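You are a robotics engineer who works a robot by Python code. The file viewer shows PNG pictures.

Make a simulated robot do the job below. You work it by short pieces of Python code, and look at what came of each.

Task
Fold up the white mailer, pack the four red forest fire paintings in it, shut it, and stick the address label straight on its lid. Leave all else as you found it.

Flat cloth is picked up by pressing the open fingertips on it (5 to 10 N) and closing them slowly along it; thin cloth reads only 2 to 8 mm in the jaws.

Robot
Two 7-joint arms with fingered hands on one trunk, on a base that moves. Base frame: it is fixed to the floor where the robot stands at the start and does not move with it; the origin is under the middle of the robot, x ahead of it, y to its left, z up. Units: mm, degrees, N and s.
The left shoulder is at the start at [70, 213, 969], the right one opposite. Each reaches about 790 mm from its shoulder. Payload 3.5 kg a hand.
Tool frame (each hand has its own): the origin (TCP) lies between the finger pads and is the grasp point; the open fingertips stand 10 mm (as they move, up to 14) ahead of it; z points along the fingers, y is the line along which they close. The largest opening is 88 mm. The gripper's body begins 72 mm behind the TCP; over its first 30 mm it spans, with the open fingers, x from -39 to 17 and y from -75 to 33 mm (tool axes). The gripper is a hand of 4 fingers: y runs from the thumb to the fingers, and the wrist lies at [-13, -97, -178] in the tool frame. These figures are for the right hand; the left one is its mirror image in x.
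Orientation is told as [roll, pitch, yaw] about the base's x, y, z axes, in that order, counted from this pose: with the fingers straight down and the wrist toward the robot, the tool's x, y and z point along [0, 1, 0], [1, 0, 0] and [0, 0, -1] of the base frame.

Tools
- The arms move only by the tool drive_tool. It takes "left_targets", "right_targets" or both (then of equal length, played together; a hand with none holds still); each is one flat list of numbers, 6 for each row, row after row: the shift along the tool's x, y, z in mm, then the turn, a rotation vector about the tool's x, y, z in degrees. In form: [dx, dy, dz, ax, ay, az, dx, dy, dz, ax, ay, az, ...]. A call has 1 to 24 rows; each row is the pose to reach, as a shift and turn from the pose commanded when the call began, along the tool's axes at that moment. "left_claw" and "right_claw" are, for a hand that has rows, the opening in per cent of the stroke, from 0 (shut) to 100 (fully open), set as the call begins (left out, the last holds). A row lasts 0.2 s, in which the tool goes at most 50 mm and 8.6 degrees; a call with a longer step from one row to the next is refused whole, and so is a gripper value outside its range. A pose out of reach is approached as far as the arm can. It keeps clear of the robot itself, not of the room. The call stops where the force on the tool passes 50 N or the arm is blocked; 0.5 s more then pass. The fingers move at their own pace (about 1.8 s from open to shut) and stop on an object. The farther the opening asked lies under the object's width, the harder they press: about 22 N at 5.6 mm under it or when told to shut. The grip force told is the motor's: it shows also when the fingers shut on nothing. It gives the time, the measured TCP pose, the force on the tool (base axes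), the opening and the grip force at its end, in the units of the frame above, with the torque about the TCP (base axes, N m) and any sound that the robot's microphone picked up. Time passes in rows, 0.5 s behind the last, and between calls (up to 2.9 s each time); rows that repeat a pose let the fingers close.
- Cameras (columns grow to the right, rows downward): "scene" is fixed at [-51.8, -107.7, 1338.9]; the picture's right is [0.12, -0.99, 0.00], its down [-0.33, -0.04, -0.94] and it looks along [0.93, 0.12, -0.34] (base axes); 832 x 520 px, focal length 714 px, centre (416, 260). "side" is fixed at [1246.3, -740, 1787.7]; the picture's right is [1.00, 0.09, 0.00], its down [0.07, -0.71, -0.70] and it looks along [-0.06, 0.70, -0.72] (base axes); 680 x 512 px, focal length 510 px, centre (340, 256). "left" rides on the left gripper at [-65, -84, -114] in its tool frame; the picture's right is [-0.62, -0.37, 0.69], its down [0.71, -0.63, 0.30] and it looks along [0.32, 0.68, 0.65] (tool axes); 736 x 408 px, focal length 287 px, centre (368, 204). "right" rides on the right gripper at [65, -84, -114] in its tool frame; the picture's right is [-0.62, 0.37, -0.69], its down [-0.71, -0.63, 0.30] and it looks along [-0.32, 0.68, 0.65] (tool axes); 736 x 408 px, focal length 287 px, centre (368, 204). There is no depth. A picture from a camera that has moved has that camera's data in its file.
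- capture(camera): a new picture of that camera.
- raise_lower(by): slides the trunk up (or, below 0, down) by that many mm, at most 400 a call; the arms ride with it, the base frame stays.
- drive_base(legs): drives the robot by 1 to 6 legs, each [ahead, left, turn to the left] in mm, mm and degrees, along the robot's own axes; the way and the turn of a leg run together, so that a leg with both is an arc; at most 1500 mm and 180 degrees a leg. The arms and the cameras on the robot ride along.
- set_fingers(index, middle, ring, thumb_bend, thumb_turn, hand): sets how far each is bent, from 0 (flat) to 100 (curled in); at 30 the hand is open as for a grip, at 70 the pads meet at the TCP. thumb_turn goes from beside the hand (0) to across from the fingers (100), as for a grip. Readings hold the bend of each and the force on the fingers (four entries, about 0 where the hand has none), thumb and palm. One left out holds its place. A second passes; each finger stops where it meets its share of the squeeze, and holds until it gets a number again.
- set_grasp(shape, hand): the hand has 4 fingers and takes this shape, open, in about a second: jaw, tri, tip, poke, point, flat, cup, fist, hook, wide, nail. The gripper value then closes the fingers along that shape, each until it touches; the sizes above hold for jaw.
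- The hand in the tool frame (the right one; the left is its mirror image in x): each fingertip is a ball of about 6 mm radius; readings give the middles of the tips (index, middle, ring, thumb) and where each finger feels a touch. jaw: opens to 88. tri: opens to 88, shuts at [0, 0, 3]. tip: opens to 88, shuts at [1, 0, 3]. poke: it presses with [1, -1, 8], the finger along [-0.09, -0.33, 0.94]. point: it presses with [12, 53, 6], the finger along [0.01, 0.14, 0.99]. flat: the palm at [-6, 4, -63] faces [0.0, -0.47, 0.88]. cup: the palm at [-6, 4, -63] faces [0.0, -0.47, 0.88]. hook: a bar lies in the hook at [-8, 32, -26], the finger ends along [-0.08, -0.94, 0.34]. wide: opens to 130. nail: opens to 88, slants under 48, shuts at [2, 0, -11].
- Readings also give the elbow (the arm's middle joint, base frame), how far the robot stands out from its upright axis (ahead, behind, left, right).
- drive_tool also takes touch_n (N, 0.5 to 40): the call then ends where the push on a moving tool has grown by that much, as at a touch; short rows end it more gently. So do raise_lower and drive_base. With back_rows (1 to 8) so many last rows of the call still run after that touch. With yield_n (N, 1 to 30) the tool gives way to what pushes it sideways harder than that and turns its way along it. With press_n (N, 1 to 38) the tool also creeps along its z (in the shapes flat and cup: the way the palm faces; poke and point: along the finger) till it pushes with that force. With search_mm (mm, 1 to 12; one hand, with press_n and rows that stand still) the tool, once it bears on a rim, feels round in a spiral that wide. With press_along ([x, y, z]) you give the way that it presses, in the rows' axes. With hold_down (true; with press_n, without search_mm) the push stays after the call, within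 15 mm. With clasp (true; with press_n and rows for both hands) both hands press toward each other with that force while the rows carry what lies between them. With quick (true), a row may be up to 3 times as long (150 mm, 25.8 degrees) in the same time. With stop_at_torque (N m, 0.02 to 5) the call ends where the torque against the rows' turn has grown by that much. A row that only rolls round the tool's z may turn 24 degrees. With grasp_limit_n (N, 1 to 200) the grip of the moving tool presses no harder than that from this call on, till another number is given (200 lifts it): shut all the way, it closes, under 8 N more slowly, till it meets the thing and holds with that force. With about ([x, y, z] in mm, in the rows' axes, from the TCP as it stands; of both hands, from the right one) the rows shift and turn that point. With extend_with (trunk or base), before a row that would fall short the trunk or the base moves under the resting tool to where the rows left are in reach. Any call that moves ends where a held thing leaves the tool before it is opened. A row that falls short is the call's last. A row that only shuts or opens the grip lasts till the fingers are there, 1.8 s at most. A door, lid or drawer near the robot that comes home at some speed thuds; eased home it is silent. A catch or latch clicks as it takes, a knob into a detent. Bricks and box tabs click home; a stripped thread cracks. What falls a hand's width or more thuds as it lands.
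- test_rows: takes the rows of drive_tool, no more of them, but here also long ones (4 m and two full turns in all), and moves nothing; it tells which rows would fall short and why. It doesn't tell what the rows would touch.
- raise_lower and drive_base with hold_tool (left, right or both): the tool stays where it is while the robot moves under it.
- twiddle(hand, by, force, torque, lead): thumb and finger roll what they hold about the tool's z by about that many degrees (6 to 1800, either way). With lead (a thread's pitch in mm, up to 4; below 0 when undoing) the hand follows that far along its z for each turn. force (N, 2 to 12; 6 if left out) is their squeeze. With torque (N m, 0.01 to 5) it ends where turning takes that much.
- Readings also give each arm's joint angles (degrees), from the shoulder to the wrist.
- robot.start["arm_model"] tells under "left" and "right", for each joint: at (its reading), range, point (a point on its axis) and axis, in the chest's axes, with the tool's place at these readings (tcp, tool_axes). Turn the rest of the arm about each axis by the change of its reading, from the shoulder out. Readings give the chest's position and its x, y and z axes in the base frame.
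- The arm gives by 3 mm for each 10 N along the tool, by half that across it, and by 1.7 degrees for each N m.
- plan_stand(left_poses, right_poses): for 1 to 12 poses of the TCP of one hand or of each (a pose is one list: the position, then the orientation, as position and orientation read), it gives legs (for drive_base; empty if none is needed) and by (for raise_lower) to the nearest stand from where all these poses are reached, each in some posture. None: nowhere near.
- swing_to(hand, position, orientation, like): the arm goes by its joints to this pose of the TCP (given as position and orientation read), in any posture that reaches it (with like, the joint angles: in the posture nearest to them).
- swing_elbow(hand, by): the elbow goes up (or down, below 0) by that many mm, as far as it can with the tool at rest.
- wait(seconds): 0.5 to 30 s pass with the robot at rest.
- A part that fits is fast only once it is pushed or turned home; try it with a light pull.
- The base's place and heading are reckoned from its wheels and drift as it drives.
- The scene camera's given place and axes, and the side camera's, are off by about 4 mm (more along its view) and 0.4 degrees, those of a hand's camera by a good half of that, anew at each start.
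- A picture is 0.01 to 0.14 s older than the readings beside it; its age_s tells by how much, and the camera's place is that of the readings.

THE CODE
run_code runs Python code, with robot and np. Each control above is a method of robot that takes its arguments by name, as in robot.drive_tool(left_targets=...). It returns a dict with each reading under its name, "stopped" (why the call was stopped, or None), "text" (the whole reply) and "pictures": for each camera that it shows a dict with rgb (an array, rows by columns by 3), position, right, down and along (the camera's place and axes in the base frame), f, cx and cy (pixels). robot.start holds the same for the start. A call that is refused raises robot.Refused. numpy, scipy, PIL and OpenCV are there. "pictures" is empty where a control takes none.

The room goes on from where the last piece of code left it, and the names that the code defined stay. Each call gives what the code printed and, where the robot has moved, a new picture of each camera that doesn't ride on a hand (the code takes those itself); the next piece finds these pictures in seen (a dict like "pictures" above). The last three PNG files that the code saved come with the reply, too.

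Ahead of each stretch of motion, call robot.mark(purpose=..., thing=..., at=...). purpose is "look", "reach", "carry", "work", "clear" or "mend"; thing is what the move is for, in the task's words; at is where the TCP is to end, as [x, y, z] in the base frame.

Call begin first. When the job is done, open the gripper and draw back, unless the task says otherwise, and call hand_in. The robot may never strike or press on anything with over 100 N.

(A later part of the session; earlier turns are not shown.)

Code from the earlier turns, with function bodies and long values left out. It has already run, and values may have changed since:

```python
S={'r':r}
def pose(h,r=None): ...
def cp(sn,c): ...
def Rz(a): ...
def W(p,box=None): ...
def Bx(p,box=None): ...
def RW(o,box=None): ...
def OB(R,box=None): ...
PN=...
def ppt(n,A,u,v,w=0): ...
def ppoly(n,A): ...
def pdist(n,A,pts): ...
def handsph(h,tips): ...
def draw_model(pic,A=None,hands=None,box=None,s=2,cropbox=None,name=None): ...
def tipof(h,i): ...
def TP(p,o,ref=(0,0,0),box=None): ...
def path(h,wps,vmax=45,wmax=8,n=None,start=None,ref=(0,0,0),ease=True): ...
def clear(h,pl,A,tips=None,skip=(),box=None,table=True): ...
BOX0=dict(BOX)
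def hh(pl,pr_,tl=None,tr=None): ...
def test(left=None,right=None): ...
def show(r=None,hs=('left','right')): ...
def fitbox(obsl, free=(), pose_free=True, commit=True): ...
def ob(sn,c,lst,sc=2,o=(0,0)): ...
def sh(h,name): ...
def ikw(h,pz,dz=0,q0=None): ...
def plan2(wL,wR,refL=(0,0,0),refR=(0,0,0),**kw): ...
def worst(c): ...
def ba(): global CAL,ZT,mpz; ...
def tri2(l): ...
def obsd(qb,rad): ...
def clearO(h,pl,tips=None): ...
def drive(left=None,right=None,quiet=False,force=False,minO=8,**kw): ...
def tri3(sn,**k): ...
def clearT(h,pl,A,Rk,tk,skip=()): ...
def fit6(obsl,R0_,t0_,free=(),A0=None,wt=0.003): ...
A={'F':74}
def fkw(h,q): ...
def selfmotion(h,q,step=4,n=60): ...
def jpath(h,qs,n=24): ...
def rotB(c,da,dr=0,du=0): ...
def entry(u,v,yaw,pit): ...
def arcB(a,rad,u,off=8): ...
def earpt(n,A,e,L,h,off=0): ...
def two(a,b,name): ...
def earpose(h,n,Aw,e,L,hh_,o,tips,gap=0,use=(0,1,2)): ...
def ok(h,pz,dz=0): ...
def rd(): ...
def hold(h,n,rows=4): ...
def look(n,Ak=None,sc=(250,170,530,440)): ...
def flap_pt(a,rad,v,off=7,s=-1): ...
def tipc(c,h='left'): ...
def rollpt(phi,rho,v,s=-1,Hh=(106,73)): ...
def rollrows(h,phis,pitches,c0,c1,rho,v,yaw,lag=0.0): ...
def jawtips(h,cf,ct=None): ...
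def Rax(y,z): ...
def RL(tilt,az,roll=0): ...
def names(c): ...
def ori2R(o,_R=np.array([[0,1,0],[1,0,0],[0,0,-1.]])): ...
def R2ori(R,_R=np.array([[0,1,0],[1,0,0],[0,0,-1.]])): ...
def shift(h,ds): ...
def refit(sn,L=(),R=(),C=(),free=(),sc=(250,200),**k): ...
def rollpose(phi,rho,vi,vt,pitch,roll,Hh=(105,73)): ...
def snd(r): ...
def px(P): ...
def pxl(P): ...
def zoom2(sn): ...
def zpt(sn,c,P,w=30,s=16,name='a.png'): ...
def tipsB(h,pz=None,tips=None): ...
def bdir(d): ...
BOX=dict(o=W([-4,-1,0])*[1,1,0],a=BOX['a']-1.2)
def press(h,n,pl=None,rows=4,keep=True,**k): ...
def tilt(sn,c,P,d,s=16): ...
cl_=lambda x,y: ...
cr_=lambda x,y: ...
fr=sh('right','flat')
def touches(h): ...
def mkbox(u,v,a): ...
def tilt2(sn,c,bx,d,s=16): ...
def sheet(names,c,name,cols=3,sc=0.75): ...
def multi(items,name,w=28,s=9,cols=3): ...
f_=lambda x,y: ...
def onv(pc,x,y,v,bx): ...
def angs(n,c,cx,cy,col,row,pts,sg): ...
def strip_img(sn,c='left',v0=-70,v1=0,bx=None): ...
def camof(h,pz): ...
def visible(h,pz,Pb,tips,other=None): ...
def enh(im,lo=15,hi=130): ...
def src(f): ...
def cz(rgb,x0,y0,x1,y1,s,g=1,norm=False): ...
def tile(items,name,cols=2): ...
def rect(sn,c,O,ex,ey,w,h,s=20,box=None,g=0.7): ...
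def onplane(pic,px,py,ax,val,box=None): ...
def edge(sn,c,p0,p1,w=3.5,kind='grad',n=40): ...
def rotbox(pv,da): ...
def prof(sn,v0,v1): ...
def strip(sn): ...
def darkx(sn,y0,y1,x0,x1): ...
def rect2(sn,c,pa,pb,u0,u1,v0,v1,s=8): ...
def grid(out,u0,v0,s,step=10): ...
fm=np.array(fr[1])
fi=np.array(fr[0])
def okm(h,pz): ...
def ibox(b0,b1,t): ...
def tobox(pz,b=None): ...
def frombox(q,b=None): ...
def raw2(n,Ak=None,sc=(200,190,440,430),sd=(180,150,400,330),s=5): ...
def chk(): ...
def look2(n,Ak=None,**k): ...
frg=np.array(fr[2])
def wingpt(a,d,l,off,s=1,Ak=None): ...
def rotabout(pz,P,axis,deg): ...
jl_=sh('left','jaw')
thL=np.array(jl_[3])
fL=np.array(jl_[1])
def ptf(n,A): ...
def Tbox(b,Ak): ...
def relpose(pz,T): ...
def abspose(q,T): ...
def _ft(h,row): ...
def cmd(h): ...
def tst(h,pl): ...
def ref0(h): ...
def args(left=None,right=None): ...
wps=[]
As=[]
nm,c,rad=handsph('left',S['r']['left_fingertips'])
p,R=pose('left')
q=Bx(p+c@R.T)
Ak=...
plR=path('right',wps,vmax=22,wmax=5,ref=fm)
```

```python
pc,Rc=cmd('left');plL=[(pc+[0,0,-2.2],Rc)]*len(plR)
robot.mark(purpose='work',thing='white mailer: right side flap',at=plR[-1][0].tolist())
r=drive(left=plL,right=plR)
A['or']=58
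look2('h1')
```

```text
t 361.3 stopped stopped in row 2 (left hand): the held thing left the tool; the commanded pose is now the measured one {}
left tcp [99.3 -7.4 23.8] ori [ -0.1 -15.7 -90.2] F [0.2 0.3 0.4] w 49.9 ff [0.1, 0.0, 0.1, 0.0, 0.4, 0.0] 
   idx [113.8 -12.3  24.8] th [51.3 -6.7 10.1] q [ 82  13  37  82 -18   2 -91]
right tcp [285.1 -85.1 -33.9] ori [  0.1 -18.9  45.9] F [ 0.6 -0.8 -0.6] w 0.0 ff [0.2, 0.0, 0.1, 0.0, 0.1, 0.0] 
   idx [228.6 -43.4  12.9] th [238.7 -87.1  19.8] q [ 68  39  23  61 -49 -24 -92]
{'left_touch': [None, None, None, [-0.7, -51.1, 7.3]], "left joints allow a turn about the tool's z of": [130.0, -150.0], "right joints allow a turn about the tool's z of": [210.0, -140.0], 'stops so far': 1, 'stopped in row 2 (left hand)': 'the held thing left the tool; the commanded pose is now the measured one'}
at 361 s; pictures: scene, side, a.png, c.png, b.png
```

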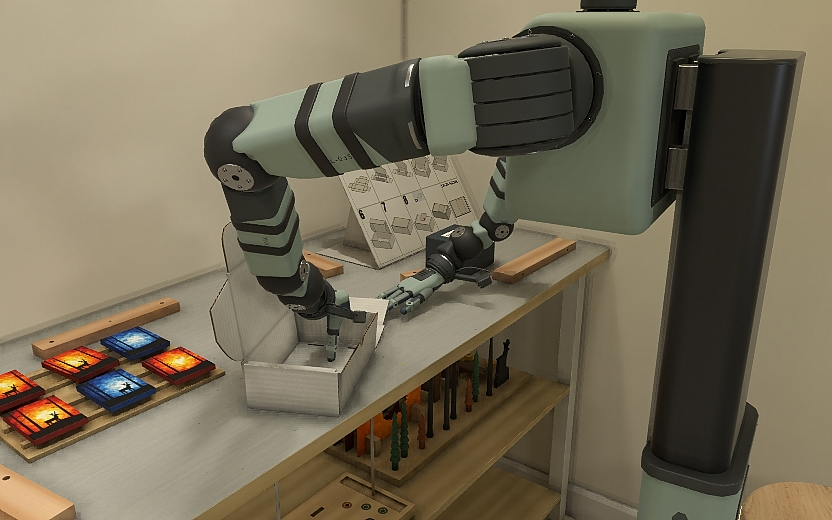

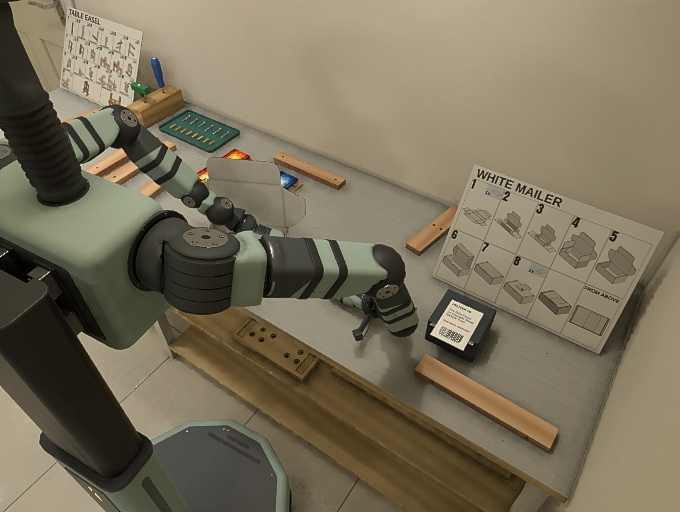

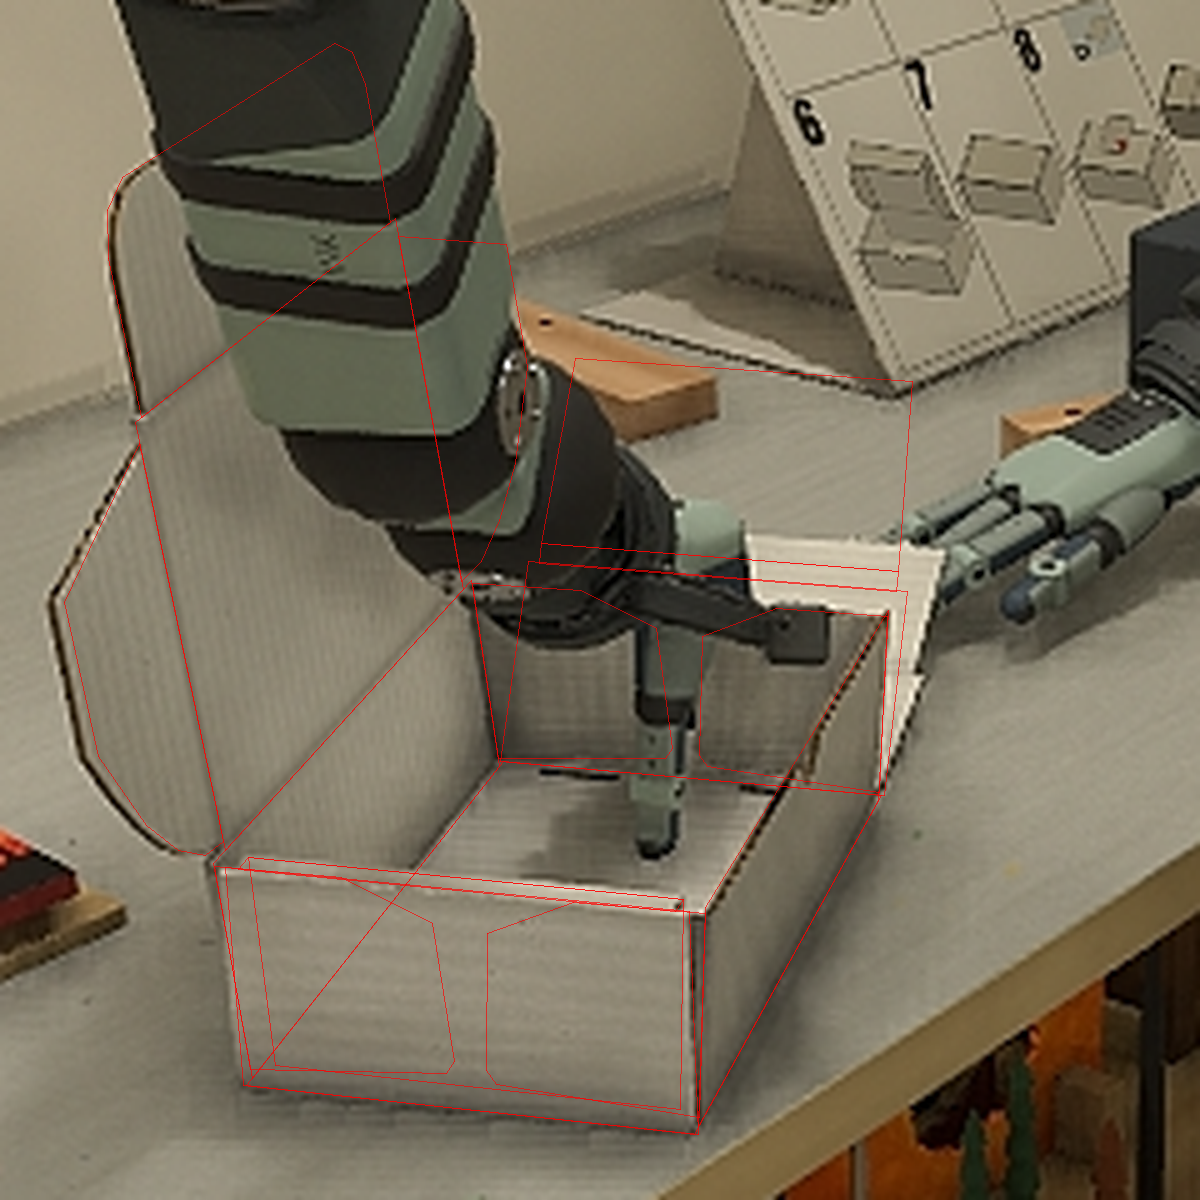

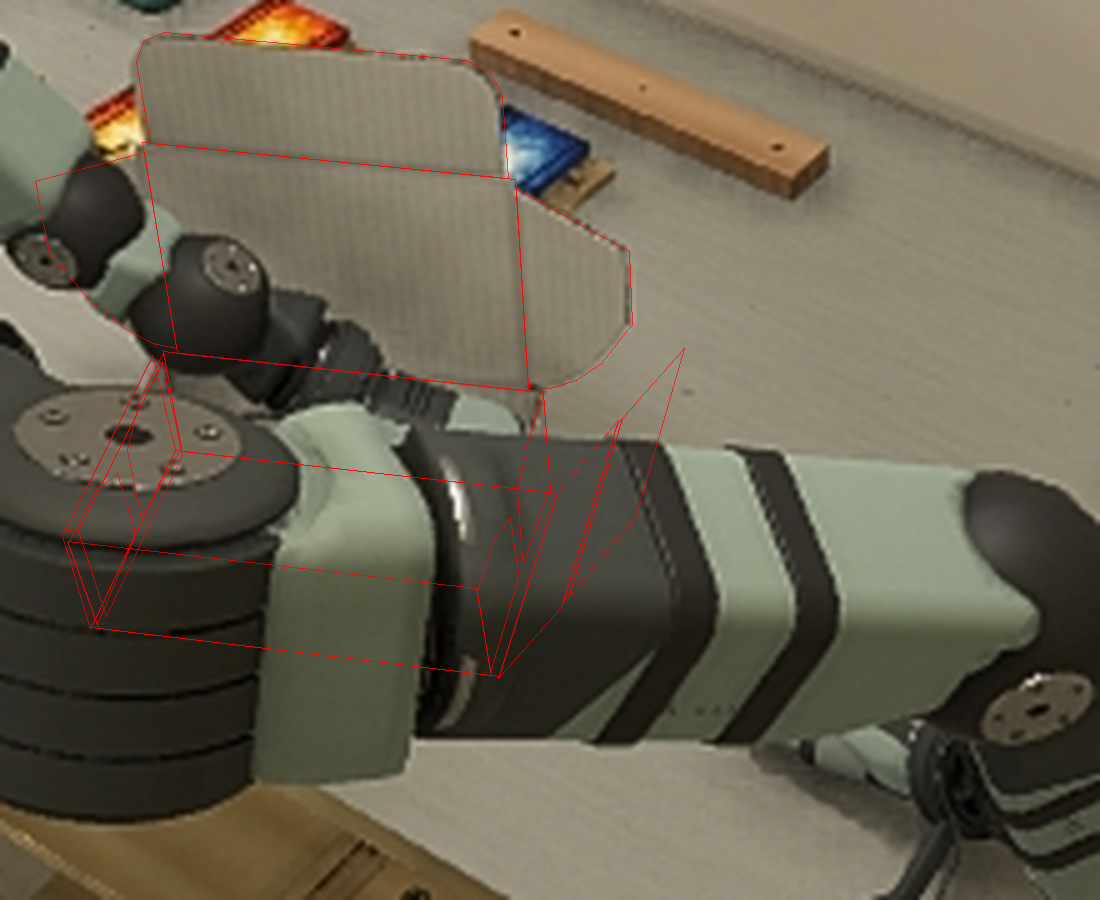

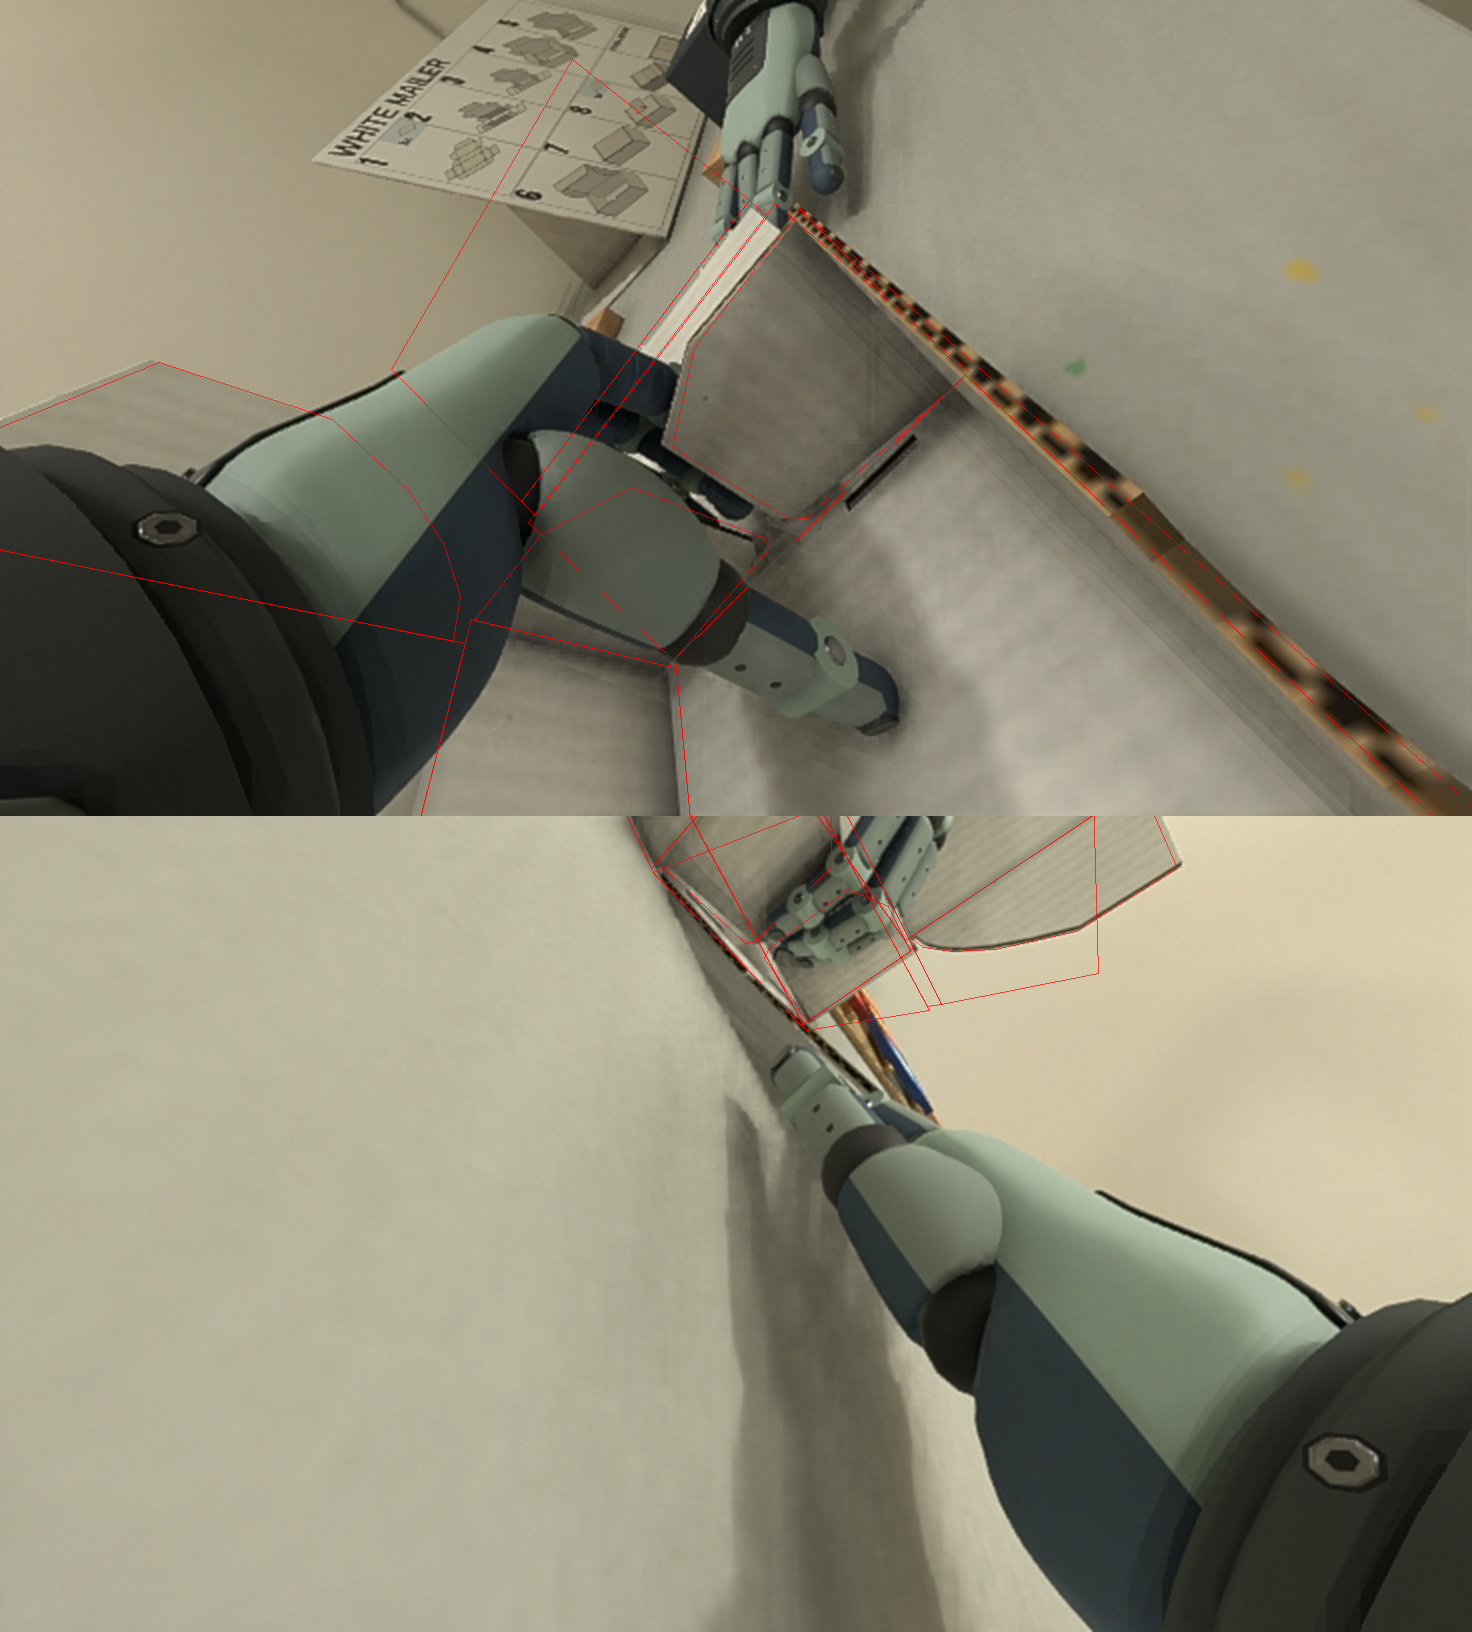

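```python
A['or']=12
robot.mark(purpose='work',thing='white mailer: hold the floor down',at=pose('left')[0].tolist())
r=press('left',6,rows=3);show(r,('left',));print(tipsB('left'))
```

```text
t 362.1 stopped None {}
left tcp [101.2  -7.   22.6] ori [ -0.1 -15.6 -90.2] F [-0.4 -0.6  5.5] w 50.2 ff [0.3, 0.1, 0.1, 0.0, 5.4, 0.0] 
   idx [115.7 -12.   23.6] th [51.8 -7.5  7.7] q [ 81  13  37  81 -18   2 -90]
{'left_mean force': [0.19, 0.19, 3.86], 'left_still pressing with': 6, 'left_touch': [None, None, None, [-2.6, -57.2, 5.1]], 'right_mean force': [0.05, 0.13, -0.03], "left joints allow a turn about the tool's z of": [130.0, -150.0], 'stops so far': 1}
[[115.7 -12.   23.6]
 [115.1   3.4  23.2]
 [115.   15.3  25.9]
 [ 51.8  -7.5   7.7]]
at 362 s; pictures: scene, side
```

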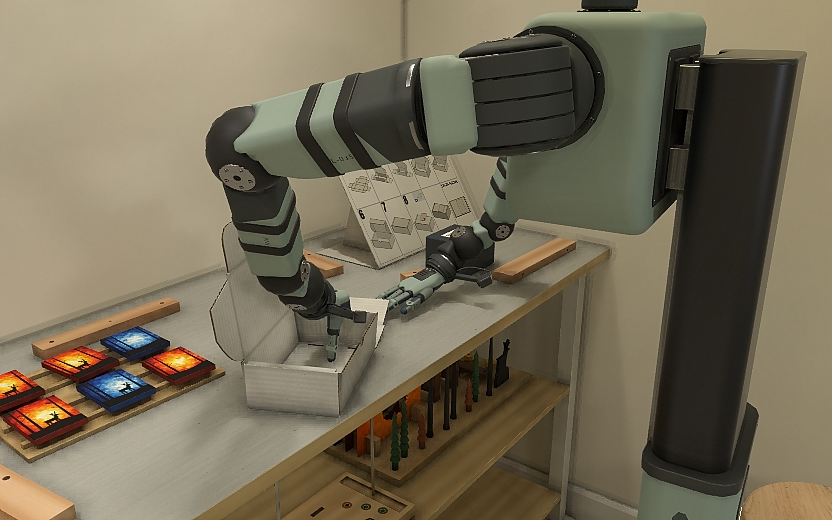

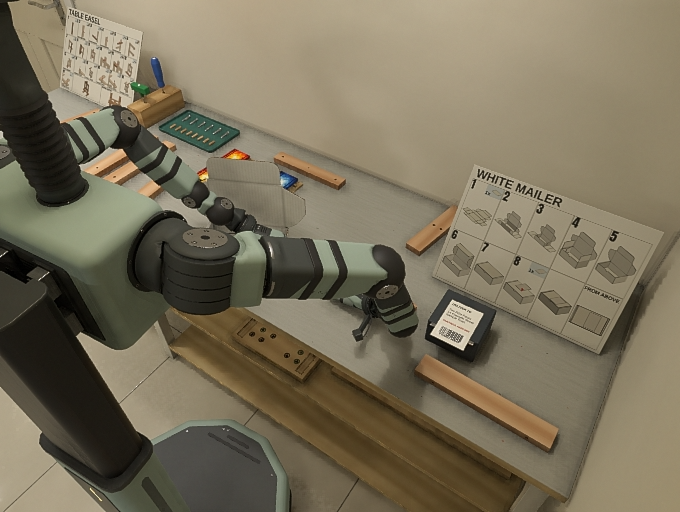

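```python
plR=path('right',wps,vmax=22,wmax=5,ref=fm)
robot.mark(purpose='work',thing='white mailer: right side flap',at=plR[-1][0].tolist())
r=drive(right=plR);show(r,('left',))
A['or']=58
look2('h2')
```

```text
t 364.3 stopped None {}
right tcp [242.6 -45.   48.3] ori [  0.1 -19.   75. ] F [ 2.7 -0.1 -0.7] w 80.8 ff [0.1, 2.1, 0.1, 0.0, 0.1, 0.1] 
   idx [172.7 -37.4  94.4] th [203.1 -69.4 102. ] q [ 80  30  20  56 -49 -49 -91]
{'left_still pressing with': 6, 'left_touch': [None, [9.1, 28.9, -1.0], None, [-1.9, -57.3, 5.4]], 'right_touch': [None, [-5.8, 92.6, -13.6], None, None], "right joints allow a turn about the tool's z of": [220.0, -130.0], 'stops so far': 1}
t 364.3 stopped None {}
left tcp [100.8  -6.7  22.8] ori [ -0.1 -15.6 -90. ] F [-1.   1.1  6.9] w 50.1 ff [0.3, 2.5, 0.2, 0.0, 4.9, 0.0] 
   idx [115.4 -11.6  23.8] th [51.4 -7.3  7.9] q [ 81  13  37  82 -18   2 -90]
{'left_still pressing with': 6, 'left_touch': [None, [9.1, 28.9, -1.0], None, [-1.9, -57.3, 5.4]], 'right_touch': [None, [-5.8, 92.6, -13.6], None, None], "right joints allow a turn about the tool's z of": [220.0, -130.0], 'stops so far': 1}
at 364 s; pictures: scene, side, a.png, c.png, b.png
```

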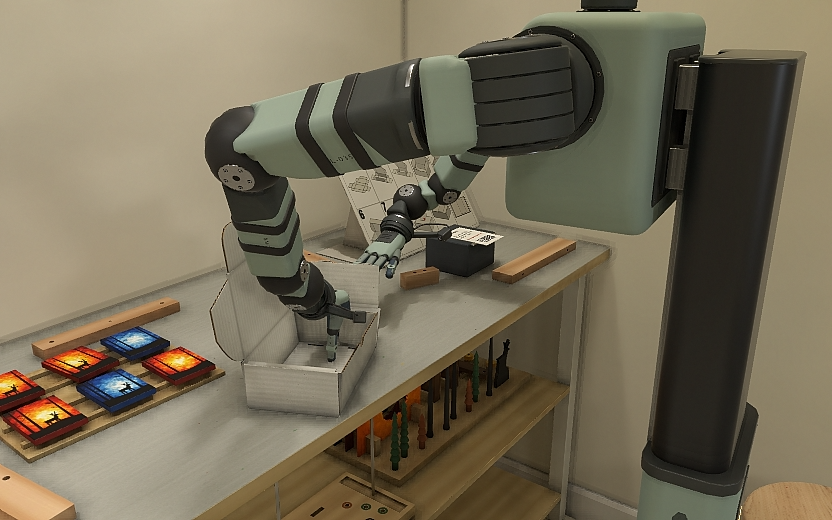

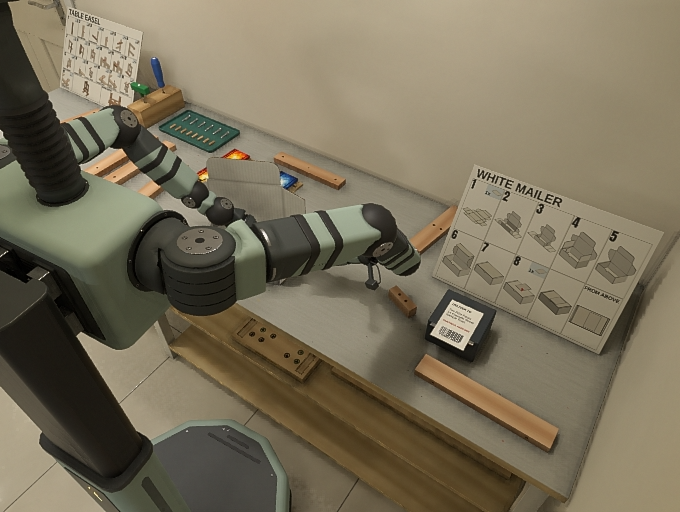

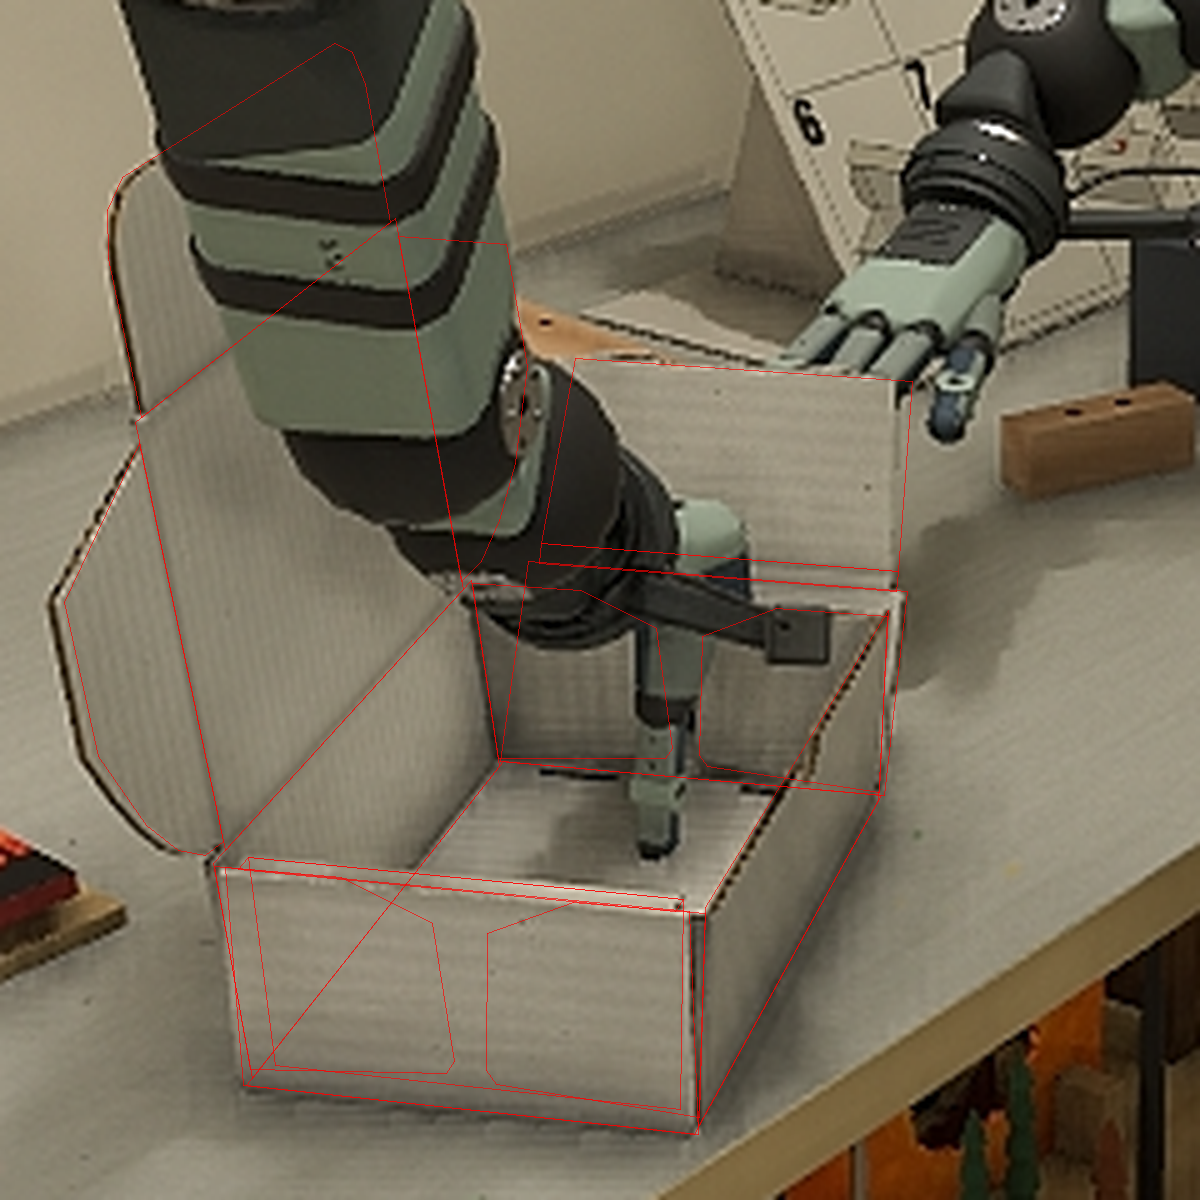

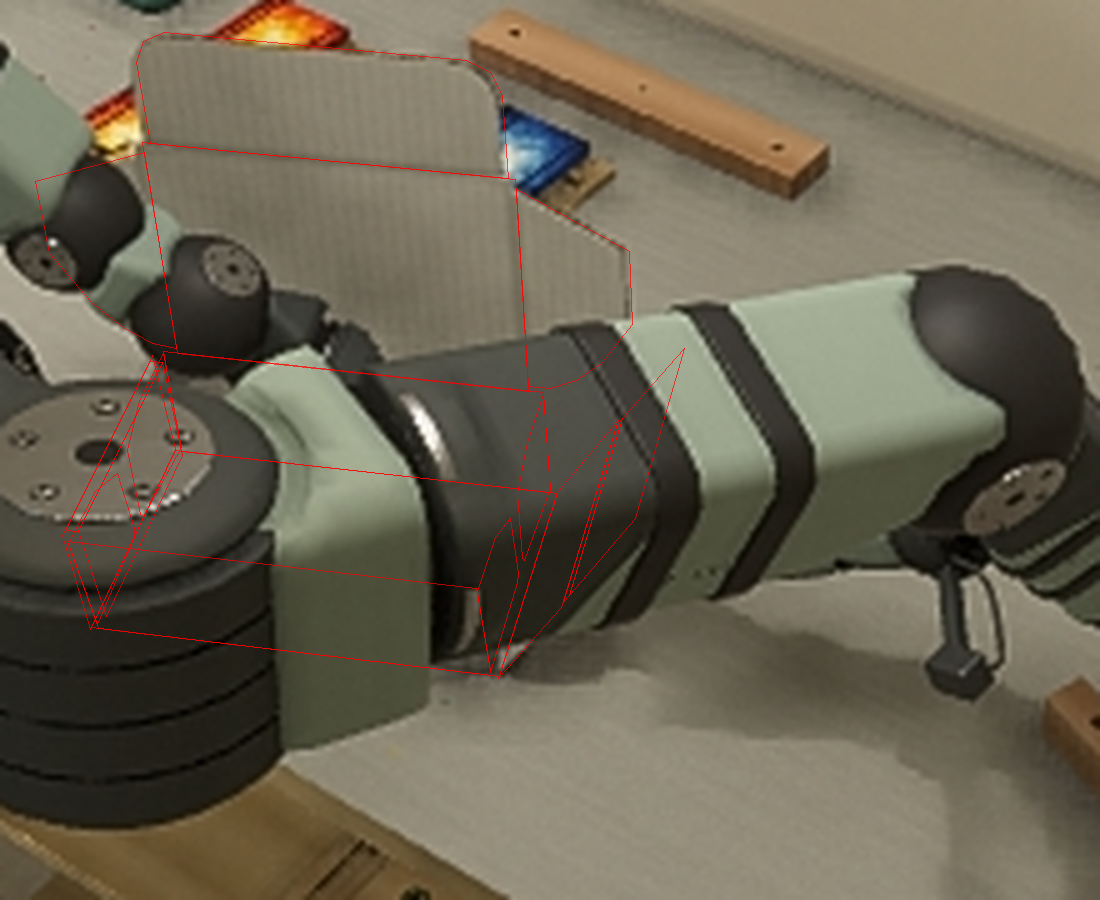

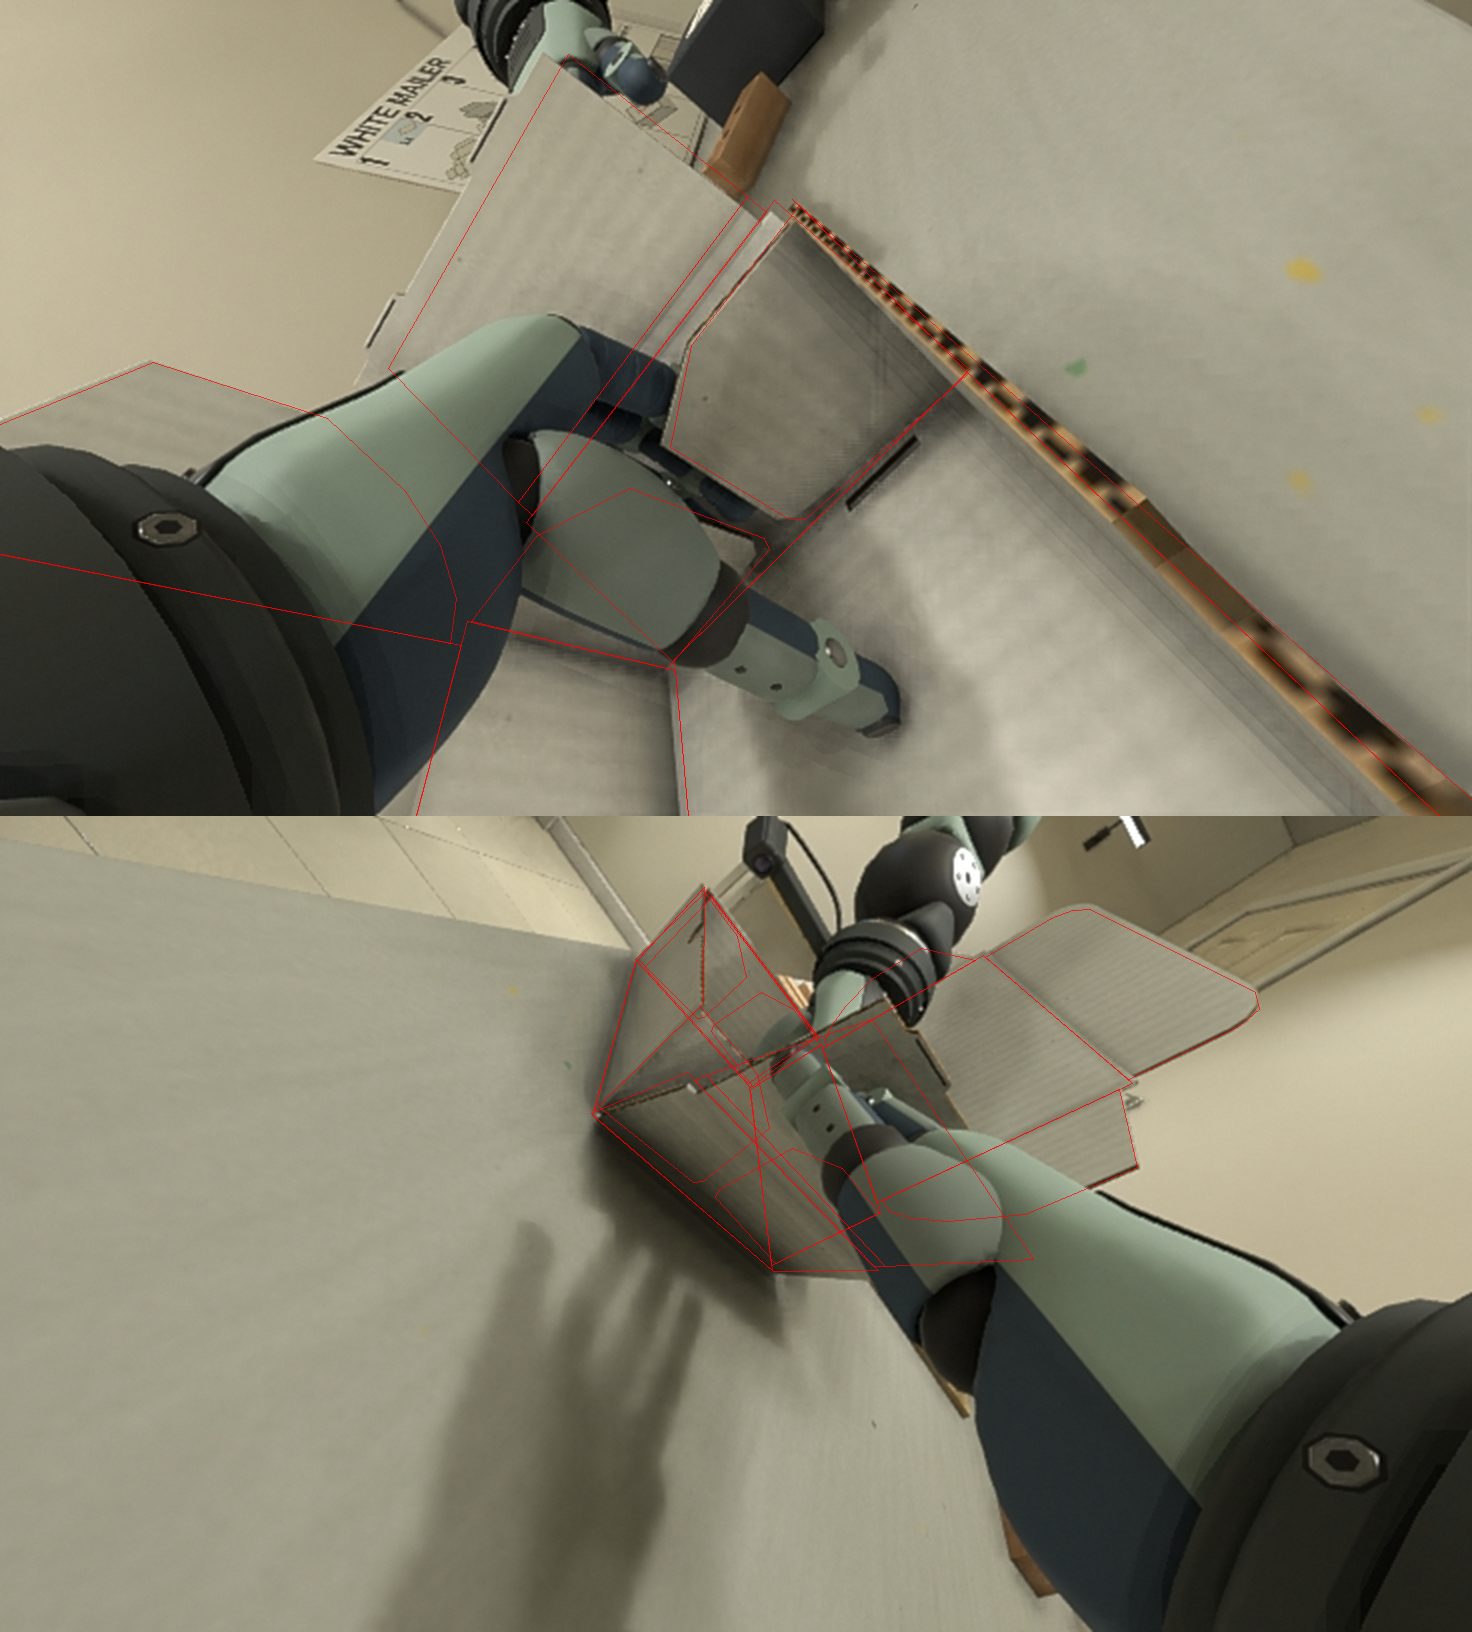

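```python
tl=np.array(S['r']['left_fingertips']);print(tl)
pL=pose('left');P=tipsB('left')[3]
nm,c,rad=handsph('left',tl)
for d in (0,8,12,15):
    pz=rotabout(pL,P,(0,-1,0),d)
    print(d,OB(pz[1]),tipsB('left',pz).round(0).tolist(),ok('left',pz))
    q=Bx(pz[0]+c@pz[1].T)
    for pn in ('F','B','lid','tl','base' if 'base' in PN else PN[0]):
        dd=np.where([n not in('thT',) for n in nm],pdist(pn,A,q)-rad-1,999);print('   ',pn,round(dd.min()),nm[dd.argmin()],end='')
    print()
    for a in (60,70,75,80):
        Ak=dict(A);Ak['or']=a
        dd=np.minimum(np.minimum(pdist('or',Ak,q),pdist('ir',Ak,q)),pdist('tr',Ak,q))-rad-1;print('   ',a,round(dd.min(),1),nm[dd.argmin()],end='')
    print()
print(PN)
print(ppoly('eFr',A) if True else '')
```

```text
[[ -4.9  14.3   2.9]
 [  9.   12.8   3.3]
 [ 22.4  14.1   0.4]
 [ -0.6 -51.6   1. ]]
0 [ -0.1 -15.6 -90. ] [[115.0, -12.0, 24.0], [114.0, 2.0, 23.0], [115.0, 16.0, 26.0], [51.0, -7.0, 8.0]] ([81, 13, 37, 81, -18, 1, -91], 0, 36)
    F 24 cam    B 43 ring0    lid 31 ring0    tl 71 cam    base 11 th
    60 -1.1 idxT    70 -5.9 ring    75 -8.2 ring    80 -8.2 mid
8 [ -0.1 -23.6 -90. ] [[113.0, -12.0, 33.0], [111.0, 2.0, 32.0], [111.0, 16.0, 35.0], [51.0, -7.0, 8.0]] ([78, 15, 34, 80, -30, 0, -93], 0, 38)
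    F 12 cam    B 40 ring0    lid 31 ring0    tl 52 ring0    base 11 th
    60 5.7 idxT    70 0.4 idxT    75 -2.3 ring    80 -6.2 ring
12 [ -0.1 -27.6 -90. ] [[111.0, -12.0, 37.0], [110.0, 2.0, 36.0], [109.0, 16.0, 39.0], [51.0, -7.0, 8.0]] ([76, 17, 34, 79, -35, -2, -95], 0, 40)
    F 6 cam    B 38 ring0    lid 30 ring0    tl 41 ring0    base 11 th
    60 9.4 idxT    70 3.6 idxT    75 0.6 idxT    80 -2.7 ring
15 [ -0.1 -30.6 -90. ] [[109.0, -12.0, 40.0], [108.0, 2.0, 39.0], [108.0, 16.0, 42.0], [51.0, -7.0, 8.0]] ([74, 18, 35, 77, -38, -3, -96], 0, 41)
    F 1 cam    B 36 ring0    lid 30 ring0    tl 32 ring0    base 11 th
    60 12.3 idxT    70 6.2 idxT    75 3.0 idxT    80 -0.4 idxT
{'base': (None, None, None, [(-109, -67), (109, -67), (109, 67), (-109, 67)]), 'F': ('base', (0, -67), (-1, 0), [(-105, -67), (105, -67), (105, -137), (-105, -137)]), 'B': ('base', (0, 67), (1, 0), [(-105, 67), (105, 67), (105, 136), (-105, 136)]), 'lid': ('B', (0, 136), (1, 0), [(-97, 136), (97, 136), (97, 266), (-97, 266)]), 'tuck': ('lid', (0, 266), (1, 0), [(-93, 266), (93, 266), (93, 312), (88, 324), (76, 330), (-76, 330), (-88, 324), (-93, 312)]), 'eFr': ('F', (105, 0), (0, -1), [(105, -70), (165, -70), (168, -74), (168, -118), (143, -132), (105, -135)]), 'eBr': ('B', (105, 0), (0, -1), [(105, 70), (165, 70), (168, 74), (168, 118), (143, 132), (105, 135)]), 'wr': ('lid', (97, 0), (0, -1), [(97, 139), (110, 141), (125, 150), (140, 165), (158, 194), (158, 238), (97, 260)]), 'or': ('base', (109, 0), (0, -1), [(109, -68), (179, -68), (179, 68), (109, 68)]), 'tr': ('or', (178.7, 0), (0, -1), [(178.7, -64), (185.6, -64), (185.6, 64), (178.7, 64)]), 'ir': ('tr', (185.6, 0), (0, -1), [(185.6, -64), (252.3, -61), (252.3, 61), (185.6, 64)]), 'eFl': ('F', (-105, 0), (0, 1), [(-105, -70), (-165,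 -70), (-168, -74), (-168, -118), (-143, -132), (-105, -135)]), 'eBl': ('B', (-105, 0), (0, 1), [(-105, 70), (-165, 70), (-168, 74), (-168, 118), (-143, 132), (-105, 135)]), 'wl': ('lid', (-97, 0), (0, 1), [(-97, 139), (-110, 141), (-125, 150), (-140, 165), (-158, 194), (-158, 238), (-97, 260)]), 'ol': ('base', (-109, 0), (0, 1), [(-109, -68), (-179, -68), (-179, 68), (-109, 68)]), 'tl': ('ol', (-178.7, 0), (0, 1), [(-178.7, -64), (-185.6, -64), (-185.6, 64), (-178.7, 64)]), 'il': ('tl', (-185.6, 0), (0, 1), [(-185.6, -64), (-252.3, -61), (-252.3, 61), (-185.6, 64)])}
[[105.  -67.2   4. ]
 [105.   -7.3   7.8]
 [105.   -4.6  12. ]
 [105.   -7.3  55.9]
 [105.  -33.2  68.3]
 [105.  -71.3  68.9]]
at 364 s; pictures: none, as the robot has not moved
```

```python
pl=[rotabout(pL,P,(0,-1,0),d) for d in (3,8,12,13)]
robot.mark(purpose='work',thing='white mailer: hold the right ears in',at=pl[-1][0].tolist())
r=press('left',6,pl);show(r,('left',));print(tipsB('left'))
if r['stopped'] is None:
    w1=[TP(flap_pt(a,rad,v,8,1),(0,-19,yaw),fm) for a,rad,v,yaw in [(69,108,-16,79),(77,108,-17,83)]]
    print(hh([pose('left')],w1),[ok('right',w) for w in w1])
```

```text
t 365.4 stopped stopped in row 4 (left hand): the held thing left the tool; the commanded pose is now the measured one {}
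left tcp [99.1 -7.6 29.5] ori [ -0.2 -21.9 -90.4] F [-1.5  1.   1.7] w 49.7 ff [0.0, 0.5, 0.0, 0.0, 1.9, 0.0] 
   idx [113.4 -12.6  32.1] th [51.6 -7.9  9.3] q [ 79  16  36  81 -26   0 -94]
{'left_touch': [None, [9.4, 29.2, 0.8], None, [-1.8, -56.9, 4.6]], 'right_touch': [None, [-5.7, 96.1, -18.4], None, None], "left joints allow a turn about the tool's z of": [160.0, -160.0], 'stops so far': 1, 'stopped in row 4 (left hand)': 'the held thing left the tool; the commanded pose is now the measured one'}
[[113.4 -12.6  32.1]
 [112.3   1.3  31.1]
 [112.6  14.7  34.3]
 [ 51.6  -7.9   9.3]]
at 365 s; pictures: scene, side
```

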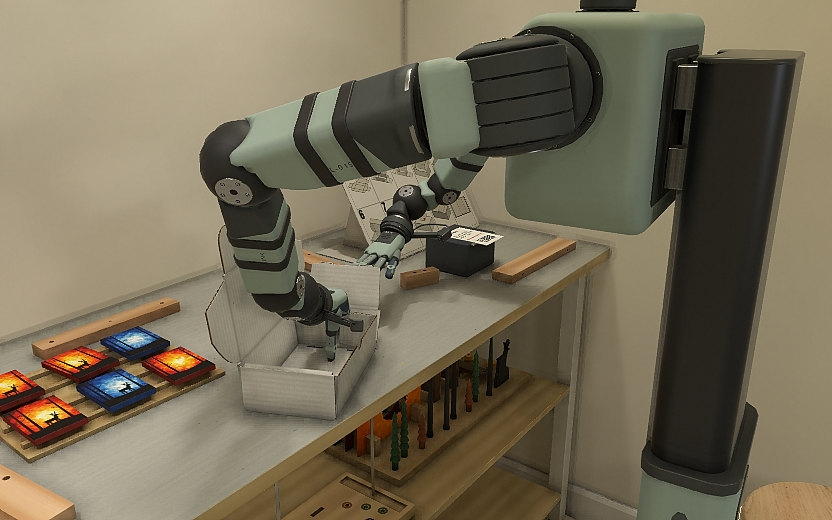

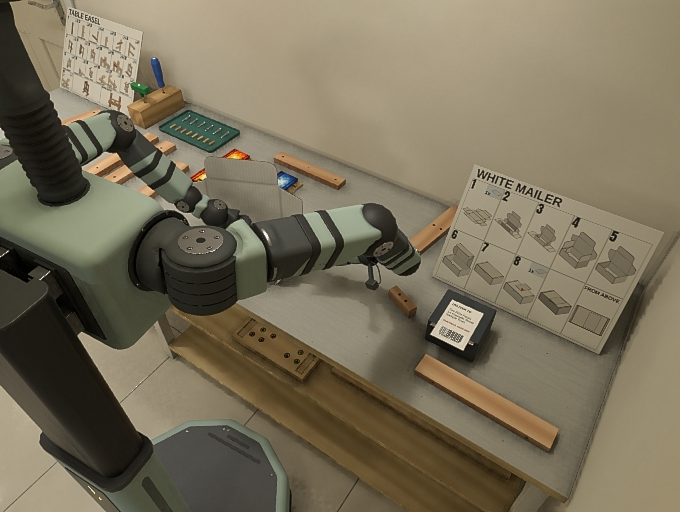

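```python
look2('h3');show()
```

```text
t 365.4 stopped stopped in row 4 (left hand): the held thing left the tool; the commanded pose is now the measured one {}
left tcp [99.1 -7.6 29.5] ori [ -0.2 -21.9 -90.4] F [-1.5  1.   1.7] w 49.7 ff [0.0, 0.5, 0.0, 0.0, 1.9, 0.0] 
   idx [113.4 -12.6  32.1] th [51.6 -7.9  9.3] q [ 79  16  36  81 -26   0 -94]
right tcp [242.3 -45.4  47.3] ori [  0.1 -18.9  75. ] F [1.  0.4 0. ] w 0.1 ff [0.0, 1.1, 0.0, 0.0, 0.0, 0.1] 
   idx [172.4 -37.7  93.3] th [202.8 -69.7 101. ] q [ 81  30  20  56 -49 -49 -91]
{'left_touch': [None, [9.4, 29.2, 0.8], None, [-1.8, -56.9, 4.6]], 'right_touch': [None, [-5.7, 96.1, -18.4], None, None], "left joints allow a turn about the tool's z of": [160.0, -160.0], 'stops so far': 1, 'stopped in row 4 (left hand)': 'the held thing left the tool; the commanded pose is now the measured one'}
at 365 s; pictures: a.png, c.png, b.png
```

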